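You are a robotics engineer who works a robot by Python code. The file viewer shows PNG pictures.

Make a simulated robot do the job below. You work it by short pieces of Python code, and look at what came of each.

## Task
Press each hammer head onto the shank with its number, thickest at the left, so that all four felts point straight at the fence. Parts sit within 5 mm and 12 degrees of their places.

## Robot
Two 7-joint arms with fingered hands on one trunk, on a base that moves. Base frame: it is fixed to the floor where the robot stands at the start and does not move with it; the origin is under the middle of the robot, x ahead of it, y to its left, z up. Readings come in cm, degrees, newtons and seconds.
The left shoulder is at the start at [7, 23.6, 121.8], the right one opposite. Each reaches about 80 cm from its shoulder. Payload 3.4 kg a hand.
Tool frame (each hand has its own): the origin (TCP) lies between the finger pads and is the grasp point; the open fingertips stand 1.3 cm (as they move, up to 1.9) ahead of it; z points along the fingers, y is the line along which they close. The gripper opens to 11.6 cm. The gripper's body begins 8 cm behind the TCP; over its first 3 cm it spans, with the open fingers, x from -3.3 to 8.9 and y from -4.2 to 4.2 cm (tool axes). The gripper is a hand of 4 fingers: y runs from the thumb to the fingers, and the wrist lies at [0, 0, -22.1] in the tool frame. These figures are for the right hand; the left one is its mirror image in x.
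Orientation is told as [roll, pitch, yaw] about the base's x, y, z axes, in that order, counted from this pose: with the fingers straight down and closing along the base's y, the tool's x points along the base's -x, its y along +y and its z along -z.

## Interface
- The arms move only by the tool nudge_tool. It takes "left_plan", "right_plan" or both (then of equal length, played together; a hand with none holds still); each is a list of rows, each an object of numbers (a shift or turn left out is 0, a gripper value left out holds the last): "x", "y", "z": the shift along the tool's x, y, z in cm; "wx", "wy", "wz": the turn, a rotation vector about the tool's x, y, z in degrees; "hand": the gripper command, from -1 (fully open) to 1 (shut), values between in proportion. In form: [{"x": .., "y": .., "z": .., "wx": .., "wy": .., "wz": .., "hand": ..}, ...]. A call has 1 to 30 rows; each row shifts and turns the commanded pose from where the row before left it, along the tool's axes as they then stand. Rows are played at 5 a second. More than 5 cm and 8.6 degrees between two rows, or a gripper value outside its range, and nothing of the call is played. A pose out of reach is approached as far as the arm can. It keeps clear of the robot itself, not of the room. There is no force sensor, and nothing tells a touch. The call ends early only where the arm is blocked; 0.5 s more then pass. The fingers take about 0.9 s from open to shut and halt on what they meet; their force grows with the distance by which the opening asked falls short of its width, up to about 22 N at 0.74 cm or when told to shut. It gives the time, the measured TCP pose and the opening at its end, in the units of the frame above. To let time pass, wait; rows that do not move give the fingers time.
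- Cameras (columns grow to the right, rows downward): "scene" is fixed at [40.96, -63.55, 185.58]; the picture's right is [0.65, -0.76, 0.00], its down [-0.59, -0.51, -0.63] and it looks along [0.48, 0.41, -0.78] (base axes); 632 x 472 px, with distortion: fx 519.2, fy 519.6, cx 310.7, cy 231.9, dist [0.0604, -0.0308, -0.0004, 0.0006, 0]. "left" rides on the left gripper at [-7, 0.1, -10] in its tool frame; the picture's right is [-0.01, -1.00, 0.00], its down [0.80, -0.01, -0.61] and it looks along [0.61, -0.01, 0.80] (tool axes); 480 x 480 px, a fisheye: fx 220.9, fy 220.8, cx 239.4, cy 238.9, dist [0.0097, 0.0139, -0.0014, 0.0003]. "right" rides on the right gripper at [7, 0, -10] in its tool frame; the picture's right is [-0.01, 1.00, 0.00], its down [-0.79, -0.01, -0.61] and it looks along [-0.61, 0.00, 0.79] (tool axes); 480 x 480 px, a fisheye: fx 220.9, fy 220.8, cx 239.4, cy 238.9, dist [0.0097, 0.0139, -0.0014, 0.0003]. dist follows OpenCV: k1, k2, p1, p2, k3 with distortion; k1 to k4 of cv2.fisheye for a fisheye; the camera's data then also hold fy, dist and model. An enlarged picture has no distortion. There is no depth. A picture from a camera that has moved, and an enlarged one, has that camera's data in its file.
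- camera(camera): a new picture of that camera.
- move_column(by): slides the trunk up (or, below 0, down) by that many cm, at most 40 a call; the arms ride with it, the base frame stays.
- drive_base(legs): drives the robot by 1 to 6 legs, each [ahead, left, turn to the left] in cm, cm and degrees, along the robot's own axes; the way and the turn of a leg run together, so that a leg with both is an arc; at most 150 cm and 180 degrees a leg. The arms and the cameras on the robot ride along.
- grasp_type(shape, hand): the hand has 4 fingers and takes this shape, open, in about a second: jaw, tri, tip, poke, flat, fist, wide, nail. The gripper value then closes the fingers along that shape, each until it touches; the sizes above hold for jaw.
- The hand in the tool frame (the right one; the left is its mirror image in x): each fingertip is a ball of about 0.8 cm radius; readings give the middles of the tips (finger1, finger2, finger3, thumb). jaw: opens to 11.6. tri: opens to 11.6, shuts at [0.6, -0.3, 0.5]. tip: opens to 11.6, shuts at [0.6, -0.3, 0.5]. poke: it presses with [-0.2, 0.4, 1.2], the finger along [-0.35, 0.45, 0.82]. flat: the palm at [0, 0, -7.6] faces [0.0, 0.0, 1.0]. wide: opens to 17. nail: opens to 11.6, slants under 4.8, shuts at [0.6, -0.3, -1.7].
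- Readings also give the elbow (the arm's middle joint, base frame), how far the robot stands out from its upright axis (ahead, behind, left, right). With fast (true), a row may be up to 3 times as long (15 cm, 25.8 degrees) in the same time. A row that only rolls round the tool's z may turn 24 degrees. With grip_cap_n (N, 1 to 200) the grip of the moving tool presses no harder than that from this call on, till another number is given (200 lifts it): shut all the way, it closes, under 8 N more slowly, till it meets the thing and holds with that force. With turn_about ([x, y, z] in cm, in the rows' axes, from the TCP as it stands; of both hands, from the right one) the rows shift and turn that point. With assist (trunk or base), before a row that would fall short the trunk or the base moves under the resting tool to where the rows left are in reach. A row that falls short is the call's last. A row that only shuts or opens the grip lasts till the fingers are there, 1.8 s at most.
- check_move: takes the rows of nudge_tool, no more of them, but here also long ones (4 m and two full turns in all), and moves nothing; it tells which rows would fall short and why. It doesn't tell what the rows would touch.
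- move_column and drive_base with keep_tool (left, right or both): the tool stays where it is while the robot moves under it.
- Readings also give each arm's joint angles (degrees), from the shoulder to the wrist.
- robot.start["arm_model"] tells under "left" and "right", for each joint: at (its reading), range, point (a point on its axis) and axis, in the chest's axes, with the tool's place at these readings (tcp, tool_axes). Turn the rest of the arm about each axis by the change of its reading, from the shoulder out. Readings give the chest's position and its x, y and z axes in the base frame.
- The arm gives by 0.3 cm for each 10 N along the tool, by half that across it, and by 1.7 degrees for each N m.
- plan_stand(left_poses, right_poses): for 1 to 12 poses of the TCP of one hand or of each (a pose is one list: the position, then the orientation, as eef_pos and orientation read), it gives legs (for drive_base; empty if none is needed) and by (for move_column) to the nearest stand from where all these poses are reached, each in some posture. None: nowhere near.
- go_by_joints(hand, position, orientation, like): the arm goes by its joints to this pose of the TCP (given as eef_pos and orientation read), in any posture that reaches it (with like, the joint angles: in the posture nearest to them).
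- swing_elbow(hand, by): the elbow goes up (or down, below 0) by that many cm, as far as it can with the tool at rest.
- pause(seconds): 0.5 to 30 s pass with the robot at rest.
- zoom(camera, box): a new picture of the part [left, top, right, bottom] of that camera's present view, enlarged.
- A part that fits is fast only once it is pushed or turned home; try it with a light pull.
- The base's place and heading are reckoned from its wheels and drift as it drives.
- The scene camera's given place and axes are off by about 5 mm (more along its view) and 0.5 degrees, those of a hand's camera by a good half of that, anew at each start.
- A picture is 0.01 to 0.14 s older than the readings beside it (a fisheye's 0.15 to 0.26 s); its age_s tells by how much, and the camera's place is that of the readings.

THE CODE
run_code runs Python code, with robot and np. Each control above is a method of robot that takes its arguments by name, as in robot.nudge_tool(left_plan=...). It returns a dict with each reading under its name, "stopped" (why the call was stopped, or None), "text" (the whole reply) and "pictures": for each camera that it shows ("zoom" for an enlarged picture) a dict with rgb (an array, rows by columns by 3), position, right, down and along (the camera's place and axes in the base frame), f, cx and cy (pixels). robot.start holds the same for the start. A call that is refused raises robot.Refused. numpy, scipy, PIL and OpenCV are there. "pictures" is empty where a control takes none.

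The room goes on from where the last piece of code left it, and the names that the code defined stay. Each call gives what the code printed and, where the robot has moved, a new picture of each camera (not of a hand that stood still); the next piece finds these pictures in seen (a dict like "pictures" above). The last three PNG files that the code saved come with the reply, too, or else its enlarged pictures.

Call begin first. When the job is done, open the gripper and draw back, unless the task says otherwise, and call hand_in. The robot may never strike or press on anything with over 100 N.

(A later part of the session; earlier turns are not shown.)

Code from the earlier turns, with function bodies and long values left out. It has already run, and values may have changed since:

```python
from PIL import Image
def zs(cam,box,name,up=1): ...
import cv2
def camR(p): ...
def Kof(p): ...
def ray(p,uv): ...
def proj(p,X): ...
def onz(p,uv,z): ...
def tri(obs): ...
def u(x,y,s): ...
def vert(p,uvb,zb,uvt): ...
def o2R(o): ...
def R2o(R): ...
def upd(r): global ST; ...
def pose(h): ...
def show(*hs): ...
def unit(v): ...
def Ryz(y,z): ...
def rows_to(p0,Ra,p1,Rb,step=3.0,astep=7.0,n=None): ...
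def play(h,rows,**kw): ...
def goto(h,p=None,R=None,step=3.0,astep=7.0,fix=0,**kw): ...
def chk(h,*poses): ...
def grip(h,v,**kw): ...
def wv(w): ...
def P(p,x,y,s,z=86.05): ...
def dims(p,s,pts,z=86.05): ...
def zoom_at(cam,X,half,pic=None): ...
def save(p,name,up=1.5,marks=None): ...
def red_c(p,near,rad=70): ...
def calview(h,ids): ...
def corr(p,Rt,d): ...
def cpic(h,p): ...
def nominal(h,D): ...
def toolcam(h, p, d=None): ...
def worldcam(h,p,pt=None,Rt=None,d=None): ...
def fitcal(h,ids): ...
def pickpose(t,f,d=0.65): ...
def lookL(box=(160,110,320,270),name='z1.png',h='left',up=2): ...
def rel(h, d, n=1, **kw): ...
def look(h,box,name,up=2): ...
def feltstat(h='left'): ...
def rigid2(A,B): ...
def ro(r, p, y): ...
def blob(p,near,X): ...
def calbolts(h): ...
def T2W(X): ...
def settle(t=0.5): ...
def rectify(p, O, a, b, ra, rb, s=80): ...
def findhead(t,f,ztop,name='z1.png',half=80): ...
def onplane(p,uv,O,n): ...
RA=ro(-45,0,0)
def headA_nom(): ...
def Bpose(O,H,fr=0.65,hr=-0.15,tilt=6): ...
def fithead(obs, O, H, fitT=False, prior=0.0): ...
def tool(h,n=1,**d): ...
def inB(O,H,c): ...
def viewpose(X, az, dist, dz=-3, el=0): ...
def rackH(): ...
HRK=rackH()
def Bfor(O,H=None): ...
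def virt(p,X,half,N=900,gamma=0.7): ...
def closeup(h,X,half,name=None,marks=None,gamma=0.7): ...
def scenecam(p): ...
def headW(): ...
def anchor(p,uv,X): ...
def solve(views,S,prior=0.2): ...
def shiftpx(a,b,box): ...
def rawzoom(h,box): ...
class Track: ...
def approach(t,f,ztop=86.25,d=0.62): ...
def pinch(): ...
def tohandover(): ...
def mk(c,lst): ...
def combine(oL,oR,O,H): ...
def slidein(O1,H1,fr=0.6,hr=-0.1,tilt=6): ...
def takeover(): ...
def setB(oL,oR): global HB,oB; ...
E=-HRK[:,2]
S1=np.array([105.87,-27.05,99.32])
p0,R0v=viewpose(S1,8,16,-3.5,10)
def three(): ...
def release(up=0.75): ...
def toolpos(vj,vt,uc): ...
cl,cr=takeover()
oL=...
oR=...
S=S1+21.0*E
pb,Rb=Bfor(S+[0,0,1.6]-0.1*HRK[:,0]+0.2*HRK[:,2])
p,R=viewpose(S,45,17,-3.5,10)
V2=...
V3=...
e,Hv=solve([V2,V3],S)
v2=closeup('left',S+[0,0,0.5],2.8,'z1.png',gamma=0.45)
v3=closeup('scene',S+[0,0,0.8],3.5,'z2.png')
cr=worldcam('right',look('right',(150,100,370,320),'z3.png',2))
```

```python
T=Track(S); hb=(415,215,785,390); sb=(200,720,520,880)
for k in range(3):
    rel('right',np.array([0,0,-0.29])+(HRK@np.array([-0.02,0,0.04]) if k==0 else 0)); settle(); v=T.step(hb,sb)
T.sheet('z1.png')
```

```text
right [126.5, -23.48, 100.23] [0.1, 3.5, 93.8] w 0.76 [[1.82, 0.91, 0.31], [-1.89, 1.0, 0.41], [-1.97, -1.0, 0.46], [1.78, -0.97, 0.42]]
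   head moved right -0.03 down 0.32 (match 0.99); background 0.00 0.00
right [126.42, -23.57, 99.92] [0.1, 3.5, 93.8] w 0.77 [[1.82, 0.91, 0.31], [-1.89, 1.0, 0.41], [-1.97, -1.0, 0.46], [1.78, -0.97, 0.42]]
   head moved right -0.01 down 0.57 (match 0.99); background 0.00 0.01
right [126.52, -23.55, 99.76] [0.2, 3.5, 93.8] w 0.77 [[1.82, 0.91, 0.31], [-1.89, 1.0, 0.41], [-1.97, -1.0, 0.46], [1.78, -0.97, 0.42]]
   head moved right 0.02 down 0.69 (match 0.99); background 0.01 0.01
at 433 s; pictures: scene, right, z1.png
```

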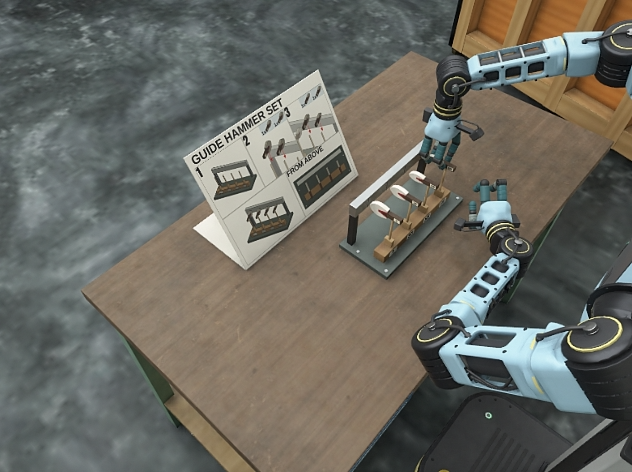

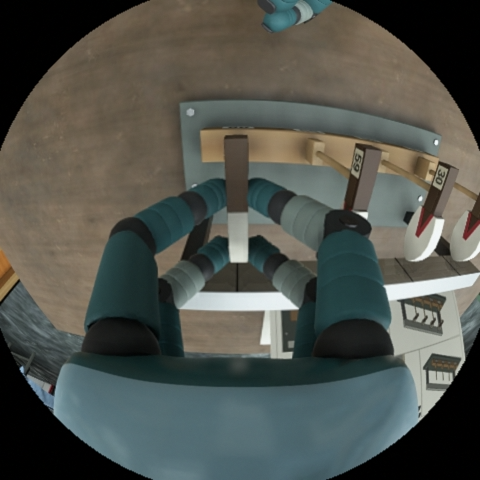

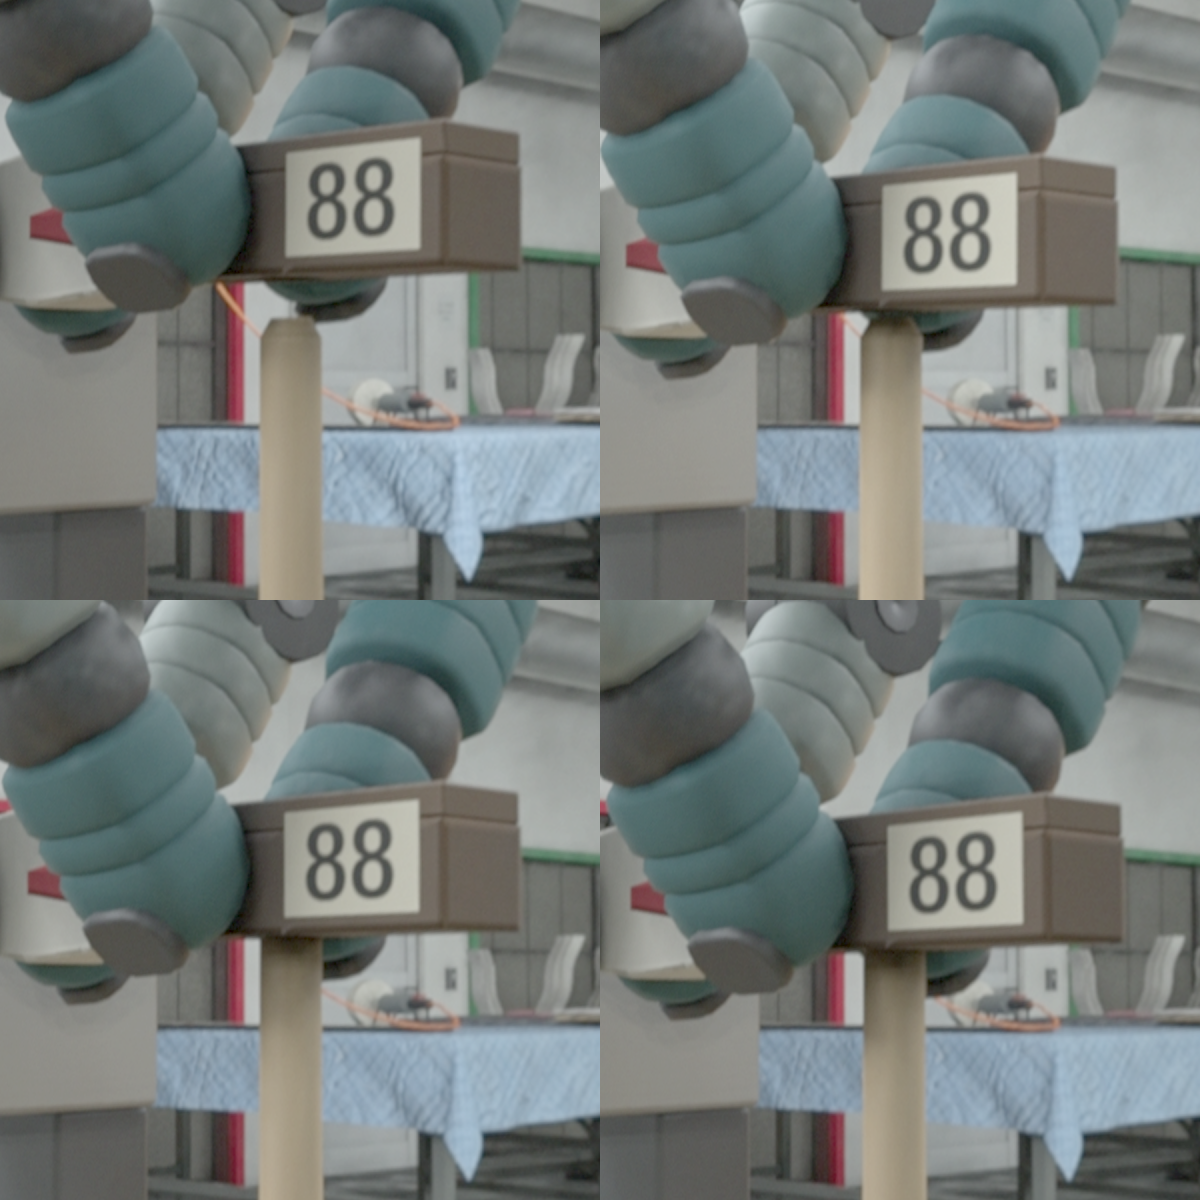

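```python
for k in range(6):
    rel('right',np.array([0,0,-0.22])); settle(); v=T.step(hb,sb)
T.sheet('z1.png')
```

```text
right [126.5, -23.49, 99.65] [0.2, 3.7, 93.7] w 0.8 [[1.82, 0.91, 0.31], [-1.89, 1.0, 0.41], [-1.97, -1.0, 0.46], [1.78, -0.97, 0.42]]
   head moved right -0.02 down 0.73 (match 0.99); background 0.00 0.01
right [126.52, -23.59, 99.51] [0.2, 3.7, 93.8] w 0.81 [[1.86, 0.89, 0.23], [-1.89, 1.0, 0.41], [-1.97, -1.0, 0.46], [1.78, -0.97, 0.42]]
   head moved right 0.00 down 0.83 (match 0.98); background 0.01 0.01
right [126.43, -23.57, 99.44] [0.3, 3.7, 93.7] w 0.86 [[1.86, 0.89, 0.23], [-1.89, 1.0, 0.41], [-1.97, -1.0, 0.46], [1.78, -0.97, 0.42]]
   head moved right -0.03 down 0.92 (match 0.98); background 0.00 0.02
right [126.38, -23.57, 99.02] [0.2, 3.7, 93.7] w 0.86 [[1.86, 0.89, 0.23], [-1.89, 1.0, 0.41], [-1.97, -1.0, 0.46], [1.78, -0.97, 0.42]]
   head moved right 0.01 down 1.32 (match 0.98); background 0.00 0.02
right [126.51, -23.53, 98.93] [0.1, 3.6, 93.8] w 0.86 [[1.86, 0.89, 0.23], [-1.89, 1.0, 0.41], [-1.97, -1.0, 0.46], [1.78, -0.97, 0.42]]
   head moved right 0.02 down 1.39 (match 0.98); background 0.00 0.02
right [126.47, -23.66, 98.84] [0.2, 3.7, 93.7] w 0.87 [[1.86, 0.89, 0.23], [-1.89, 1.0, 0.41], [-1.97, -1.0, 0.46], [1.78, -0.97, 0.42]]
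   head moved right 0.00 down 1.41 (match 0.97); background 0.00 0.04
at 439 s; pictures: scene, right, z1.png
```

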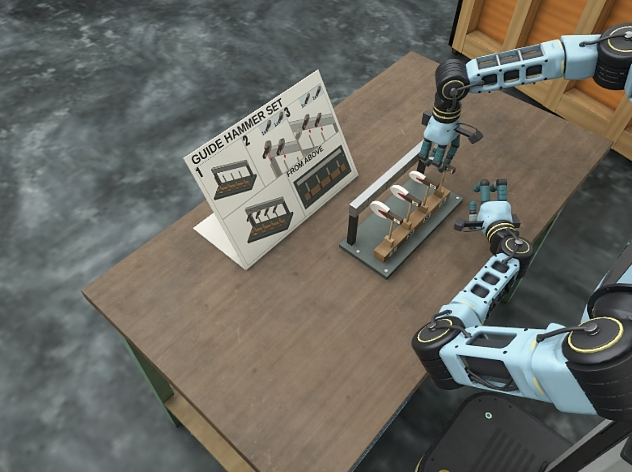

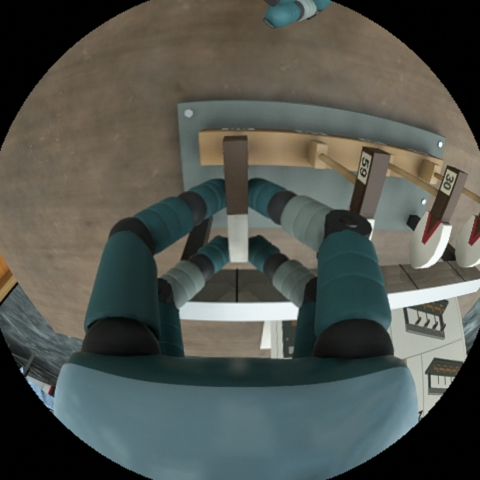

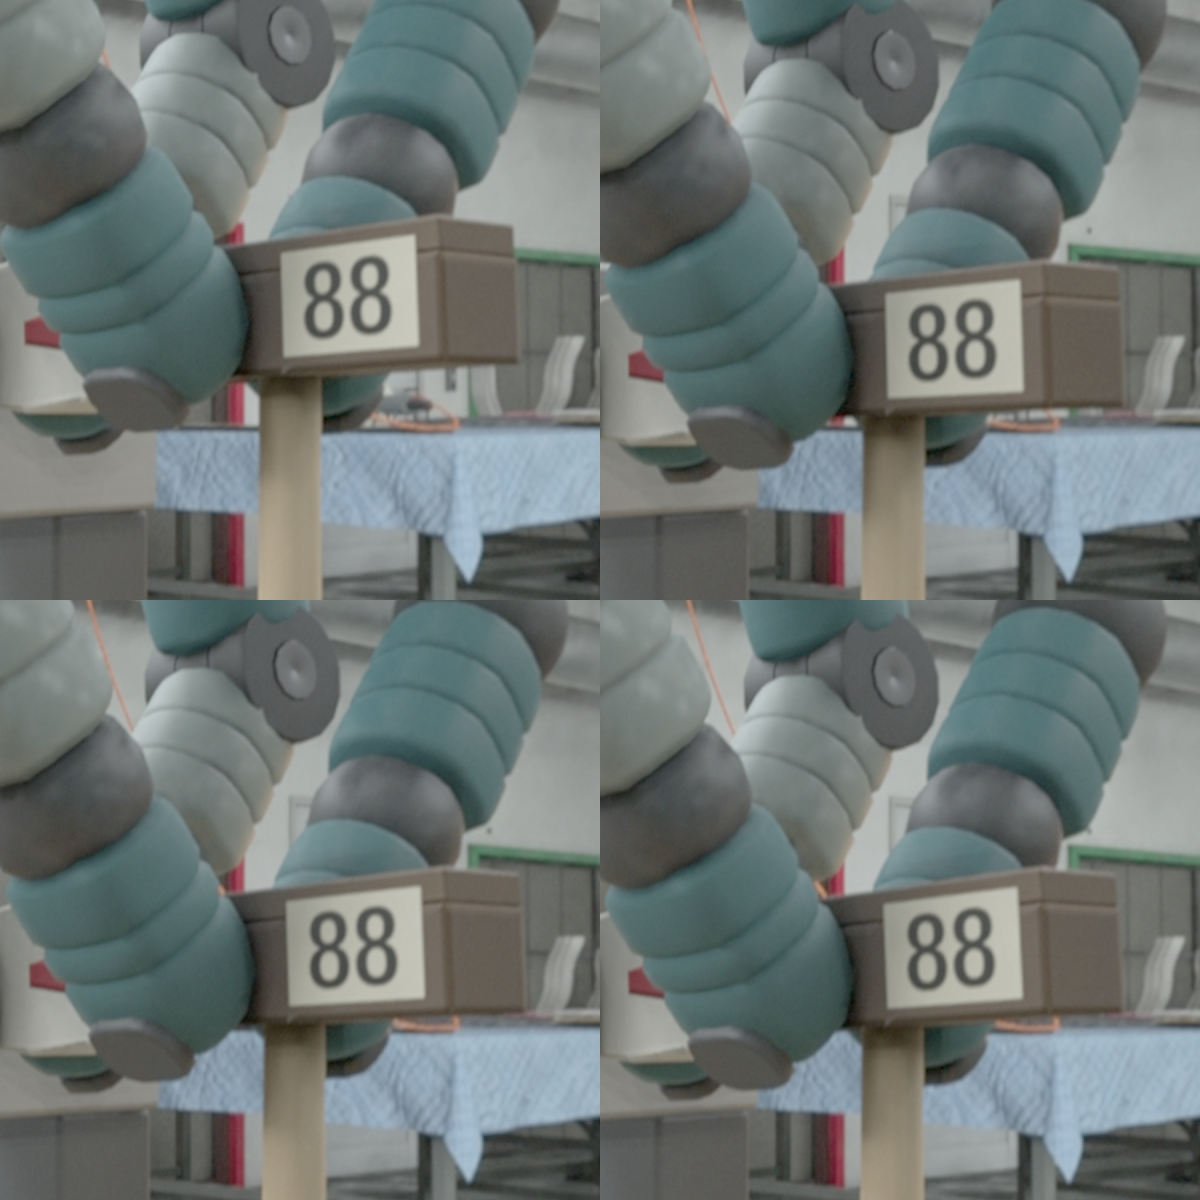

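```python
rel('right',np.array([0,0,-0.12])); settle(); v=T.step(hb,sb)
release(0.75)
v=closeup('scene',S1+10.5*E+[0,2,0],14,'z2.png')
```

```text
right [126.47, -23.66, 98.79] [0.3, 3.8, 93.7] w 0.85 [[1.86, 0.89, 0.23], [-1.89, 1.0, 0.41], [-1.97, -1.0, 0.46], [1.78, -1.04, 0.29]]
   head moved right -0.01 down 1.41 (match 0.96); background 0.00 0.05
right [126.44, -23.58, 98.95] [0.2, 3.8, 93.8] w 0.84 [[1.88, 0.96, 0.24], [-1.89, 1.0, 0.41], [-1.97, -1.0, 0.46], [1.78, -1.04, 0.29]]
   head moved right 0.02 down 1.44 (match 0.97); background 0.00 0.01
right [126.42, -23.63, 99.09] [0.1, 3.4, 93.8] w 0.83 [[1.88, 0.96, 0.24], [-1.89, 1.0, 0.41], [-1.97, -1.0, 0.46], [1.78, -1.04, 0.29]]
   head moved right 0.02 down 1.45 (match 0.96); background 0.00 0.01
right [126.42, -23.63, 99.05] [0.1, 3.4, 93.7] w 0.83 [[1.88, 0.96, 0.24], [-1.89, 1.0, 0.41], [-1.97, -1.0, 0.46], [1.78, -1.04, 0.29]]
right width 3.09 [[1.93, 2.39, 0.53], [-1.9, 2.39, 0.56], [-1.88, -2.43, 0.44], [1.85, -2.41, 0.44]]
   head moved right -0.02 down 1.37 (match 0.97); background 0.00 0.02
right [126.45, -23.49, 105.89] [0.2, 3.4, 93.8] w 3.08 [[1.93, 2.39, 0.53], [-1.9, 2.39, 0.56], [-1.88, -2.43, 0.44], [1.85, -2.41, 0.44]]
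   head moved right -0.02 down 1.36 (match 0.93); background 0.00 0.00
at 447 s; pictures: scene, right, z1.png, z2.png
```

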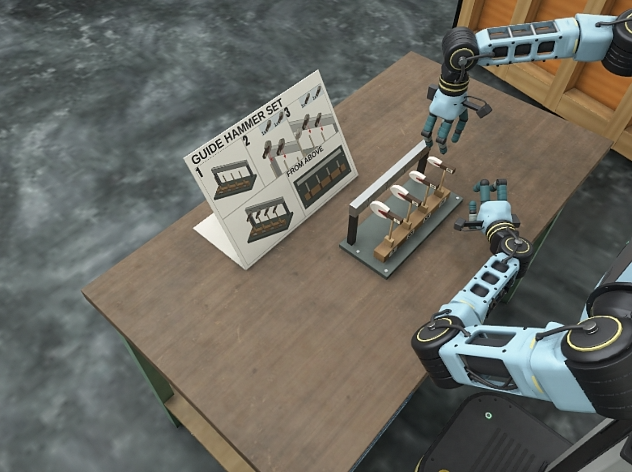

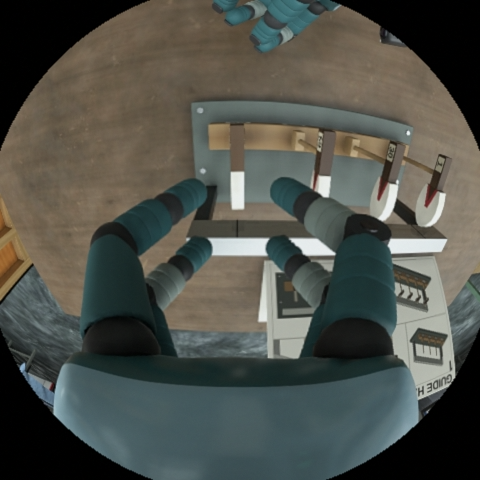

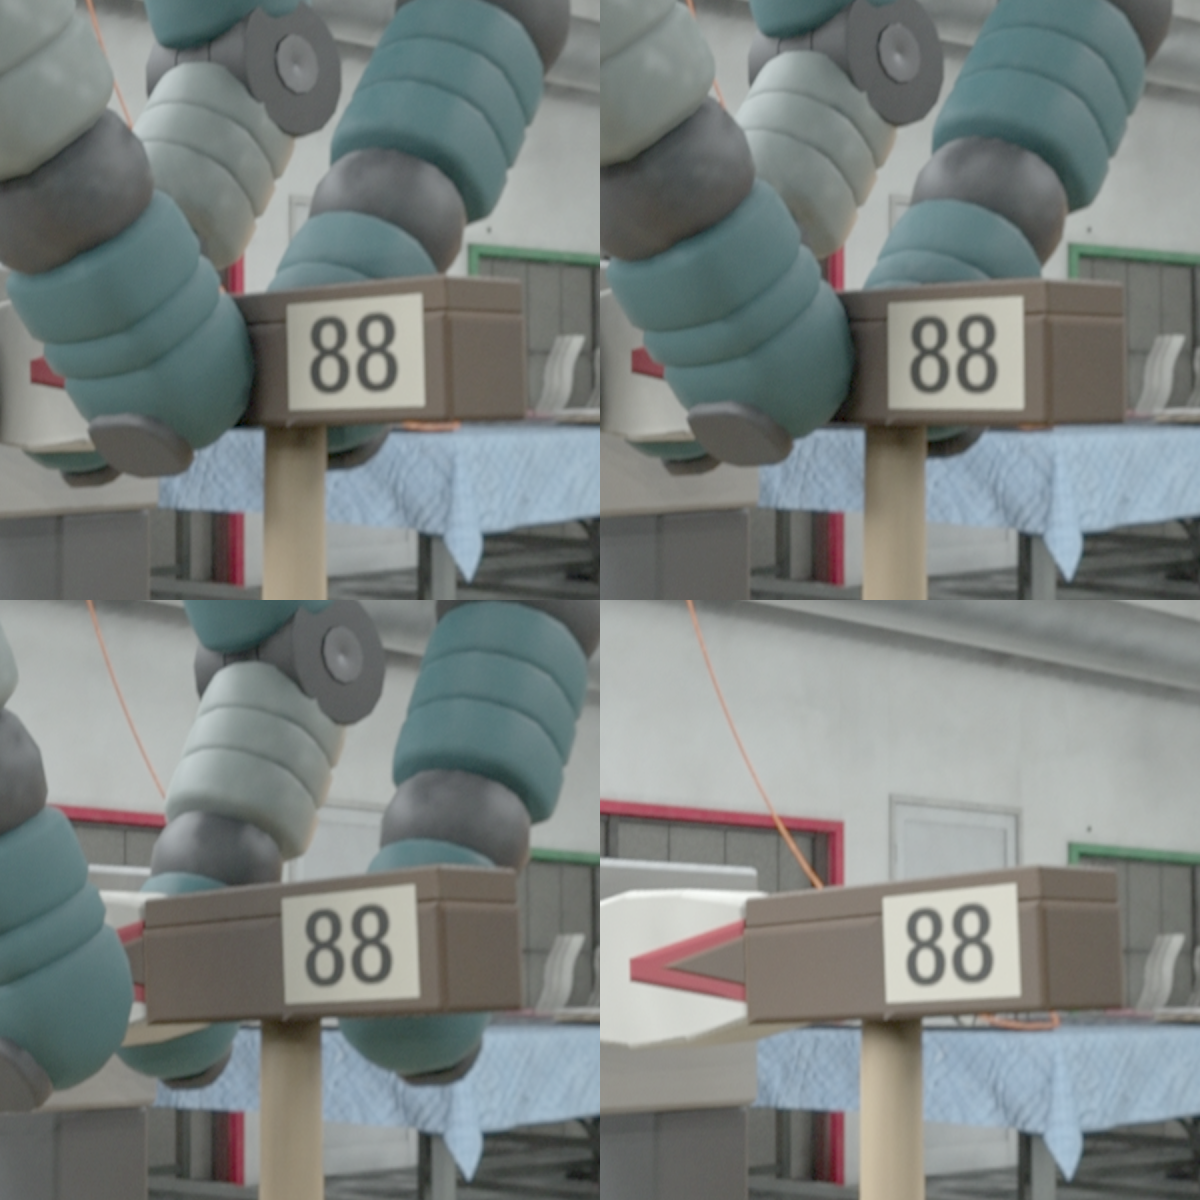

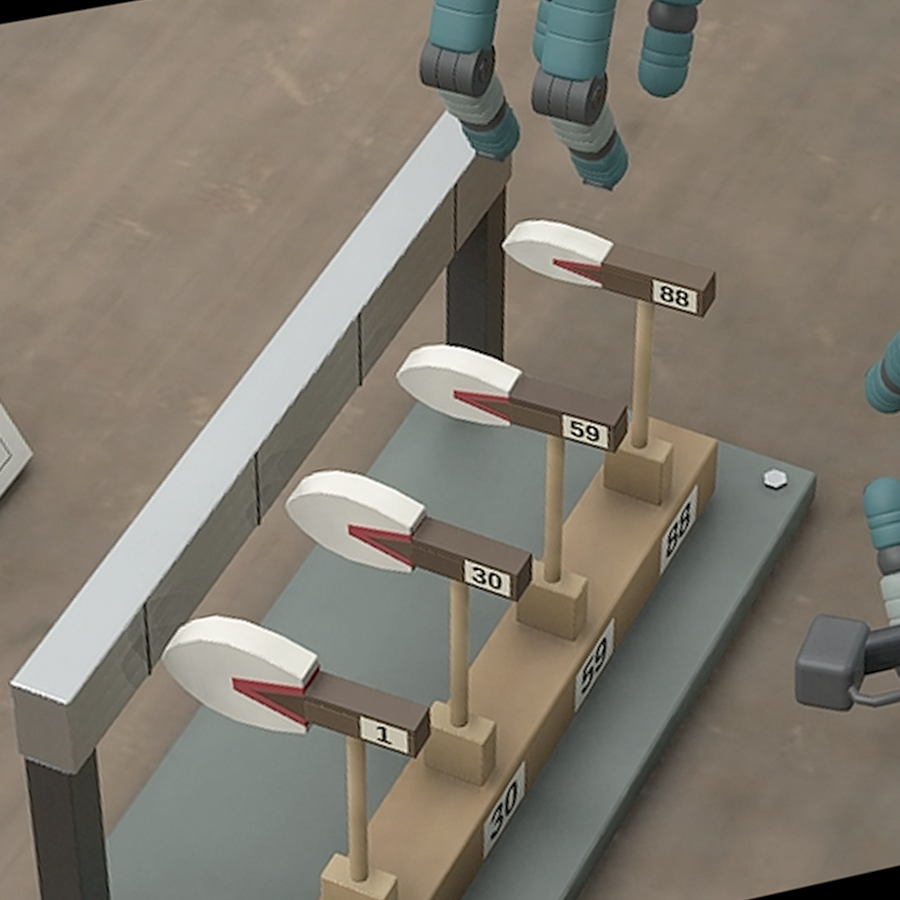

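```python
goto('right',[116.3,-20,112],ro(0,0,0)); grip('right',-1); settle(1)
goto('left',p0+[-5,-7,3],R0v)
p,R=viewpose(S1,22,18,-3.0,10); goto('left',p+[-2,-2,0],R); settle(1)
pic=robot.camera(camera='right')['pictures']['right']
z=worldcam('right',zoom_at('right',S1+10.5*E+[0,2,0],150,pic))
im,A,B=rectify(z,S1+[0,0,0.25],E,-HRK[:,0],(-4,25),(-10,5),s=40)
for k in range(4): cv2.line(im,(int((7*k+4)*40),0),(int((7*k+4)*40),600),(0,255,0),1)
Image.fromarray(im).save('z1.png')
v=closeup('left',S1+4*E+[0,1,-0.3],9,'z2.png',gamma=0.6)
```

```text
right at [116.38 -20.17 112.  ] err [ 0.08 -0.17  0.  ] ang 0.25
right width 11.48 [[1.9, 6.62, 0.46], [-1.9, 6.68, 0.52], [-1.9, -6.6, 0.39], [1.8, -6.64, 0.32]]
left at [ 96.53 -42.22  99.77] err [-0.08 -0.16  0.16] ang 0.14
left at [ 99.91 -38.53  97.43] err [ 0.03  0.14 -0.03] ang 0.25
at 456 s; pictures: scene, right, left, z1.png, z2.png
```

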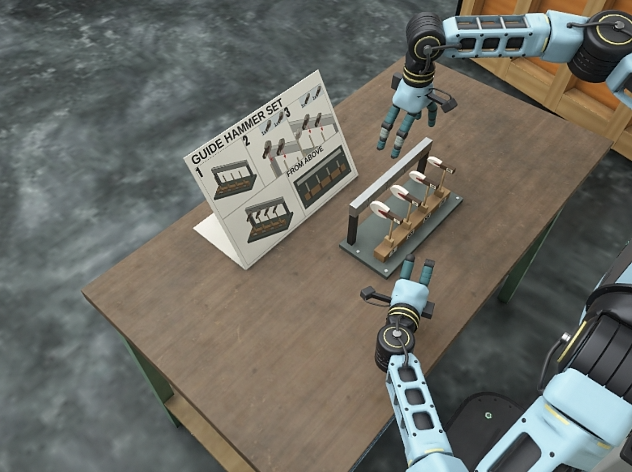

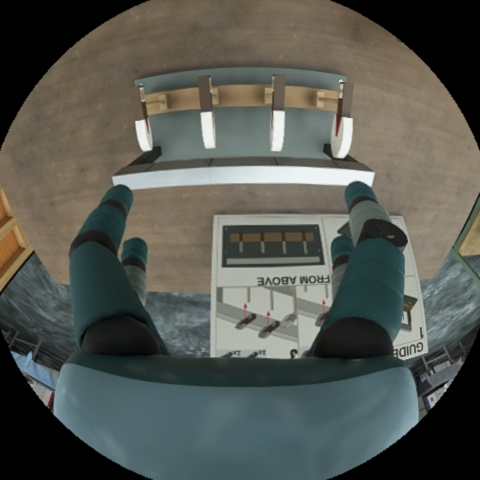

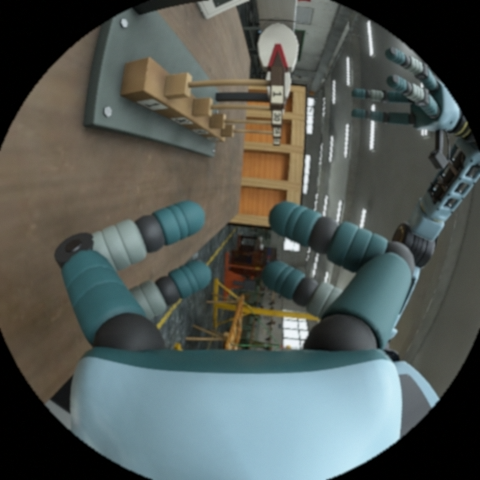

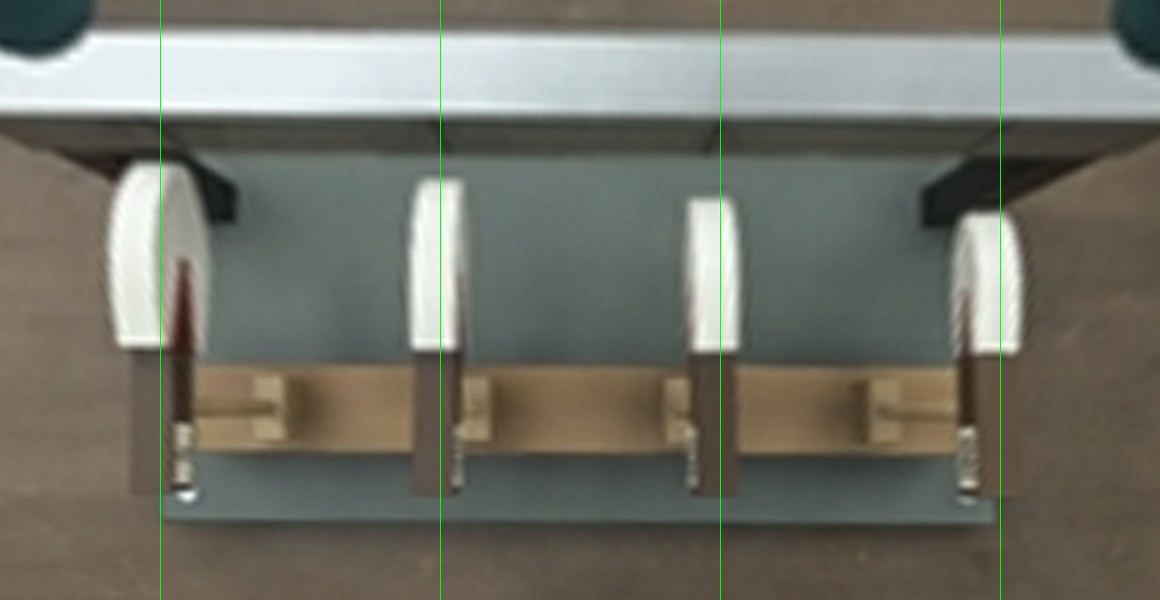

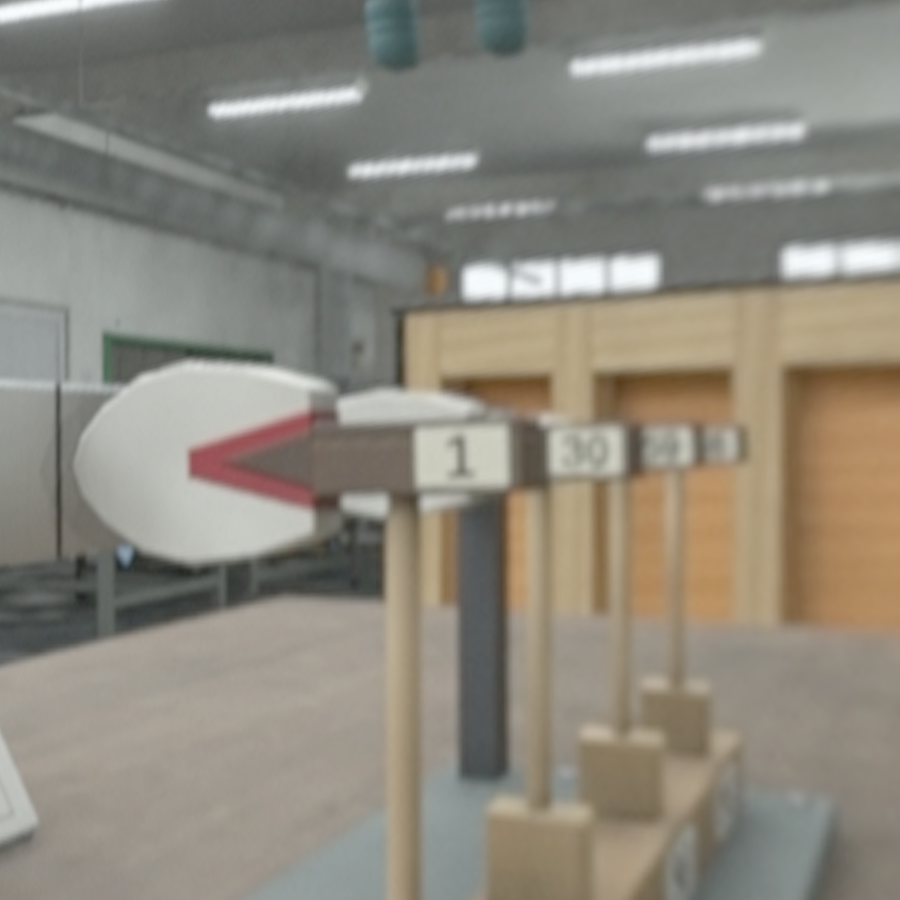

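```python
goto('right',[126,-42,112],ro(0,0,0))
goto('left',[90,-46,101],RA)
r=robot.pause(seconds=0.5)
print(r['text'])
```

```text
right at [126.22 -41.98 112.04] err [0.22 0.02 0.04] ang 0.22
left at [ 89.9  -45.82 100.99] err [-0.1   0.18 -0.01] ang 0.2
clock: 461.7
left_eef_pos: [89.9, -45.86, 101.01]
left_orientation: [-45.0, 0.2, 92.5]
left_width: 2.77
left_shape: nail
left_fingertips: [[-1.9, 2.2, -1.84], [1.91, 2.17, -1.8], [1.9, -2.14, -1.75], [-1.88, -2.15, -1.8]]
left_joint angles: [16.5, 82.9, -36.8, 128.6, -67.8, 52.1, -64.4]
left_elbow: [56.95, -71.22, 123.38]
right_eef_pos: [126.16, -42.01, 111.93]
right_orientation: [0.1, -0.1, 92.5]
right_width: 11.49
right_shape: jaw
right_fingertips: [[1.86, 6.7, 0.48], [-1.9, 6.68, 0.52], [-1.9, -6.6, 0.39], [1.8, -6.64, 0.32]]
right_joint angles: [121.0, 61.7, -109.6, 129.7, -74.0, 87.1, 155.2]
right_elbow: [153.19, -56.13, 134.73]
trunk travel left (down, up): [-78.4, 15.6]
robot x, y, heading: [108.25, -79.26, 92.7]
stands out: [43.7, 26.3, 57.4, 53.0]
chest position: [107.81, -78.9, 127.8]
chest axes: [[-0.0469, 0.9989, -0.0019], [-0.9989, -0.0469, -0.0003], [-0.0004, 0.0019, 1.0]]
at 462 s; pictures: scene, right, left
```

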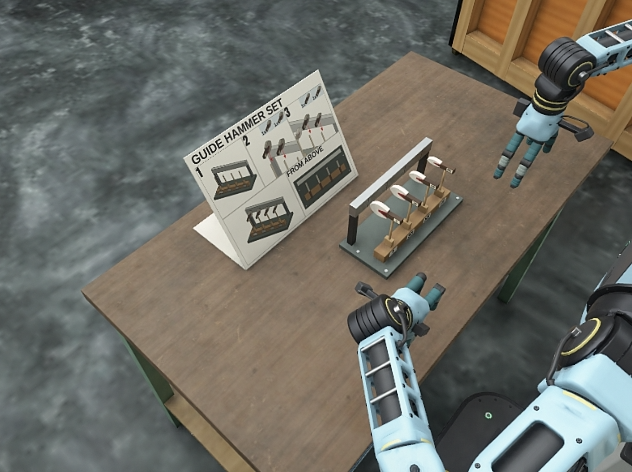

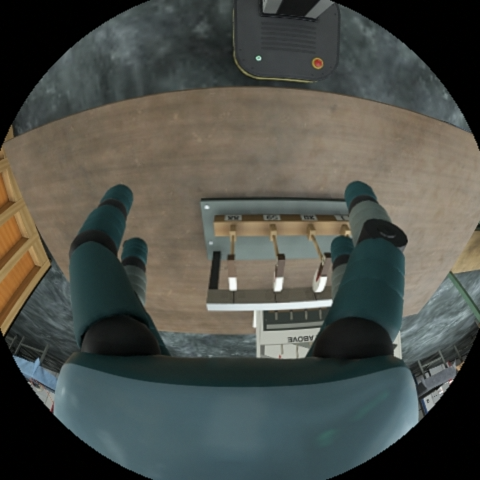

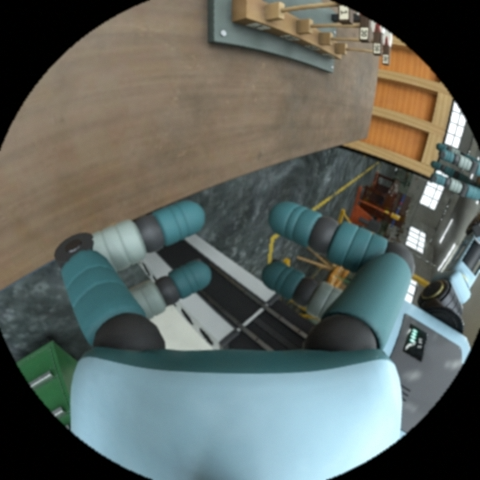

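```python
goto('left',[82,-46,108],ro(0,0,0))
grip('left',-1)
r=robot.pause(seconds=2)
print(r['text'])
closeup('scene',S1+10.5*E+[0,2,0],14,'z1.png')
```

```text
left at [ 82.   -46.03 108.05] err [ 0.   -0.03  0.05] ang 0.3
left width 11.61 [[-1.91, 6.59, 0.52], [1.94, 6.57, 0.55], [1.88, -6.56, 0.53], [-1.88, -6.6, 0.46]]
clock: 467.3
left_eef_pos: [82.02, -46.02, 108.05]
left_orientation: [-0.3, 0.0, 92.5]
left_width: 11.61
left_shape: nail
left_fingertips: [[-1.91, 6.59, 0.52], [1.94, 6.57, 0.55], [1.88, -6.56, 0.53], [-1.88, -6.6, 0.46]]
left_joint angles: [46.6, 68.0, -39.1, 136.0, -93.7, 106.9, -29.7]
left_elbow: [59.0, -64.07, 121.16]
right_eef_pos: [126.18, -42.01, 111.93]
right_orientation: [0.1, -0.1, 92.5]
right_width: 11.49
right_shape: jaw
right_fingertips: [[1.86, 6.7, 0.48], [-1.9, 6.68, 0.52], [-1.9, -6.6, 0.39], [1.8, -6.64, 0.32]]
right_joint angles: [120.9, 61.7, -109.7, 129.9, -74.2, 86.9, 155.3]
right_elbow: [153.16, -56.15, 134.75]
trunk travel left (down, up): [-78.4, 15.6]
robot x, y, heading: [108.25, -79.26, 92.7]
stands out: [43.8, 26.3, 55.5, 53.0]
chest position: [107.89, -79.0, 127.9]
chest axes: [[-0.0469, 0.9989, -0.002], [-0.9989, -0.0469, -0.0001], [-0.0002, 0.002, 1.0]]
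at 467 s; pictures: scene, left, z1.png
```

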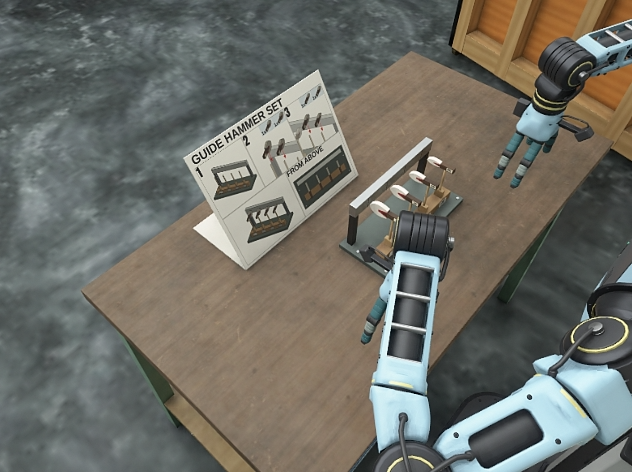

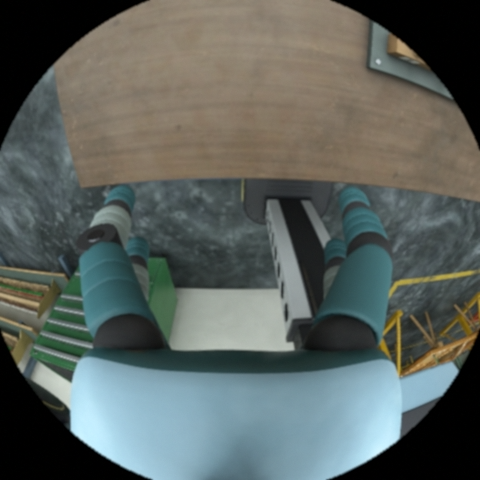

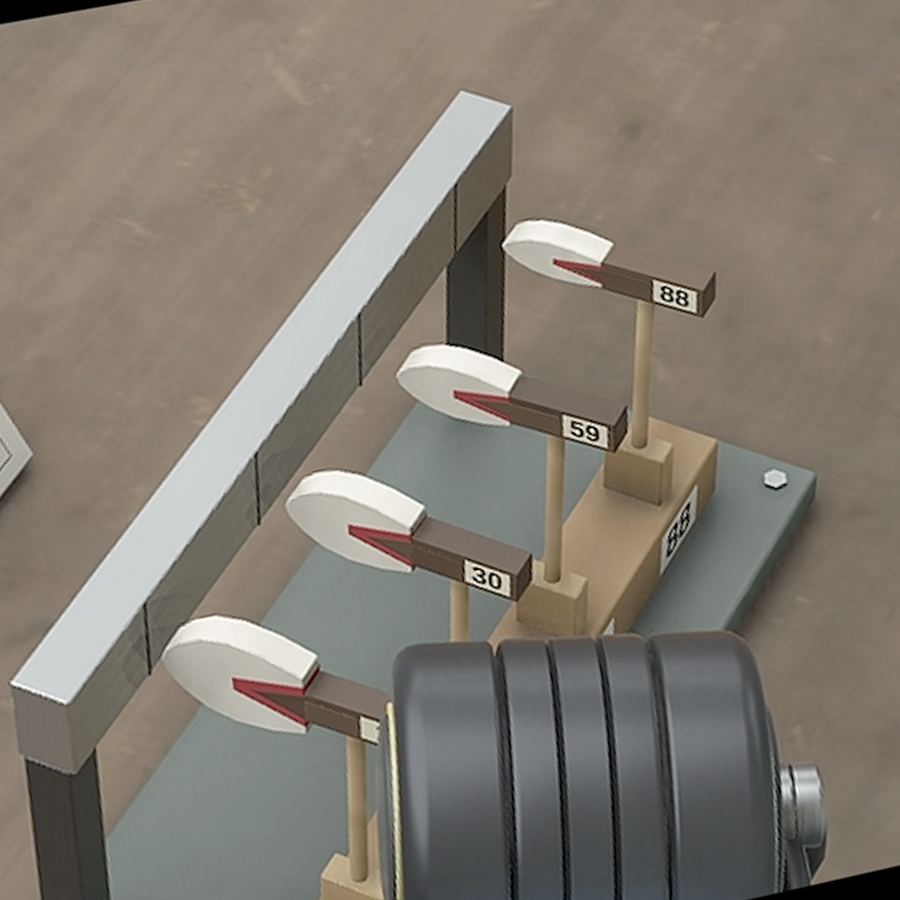

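Request:
hand_in()

```text
Handed in.
```

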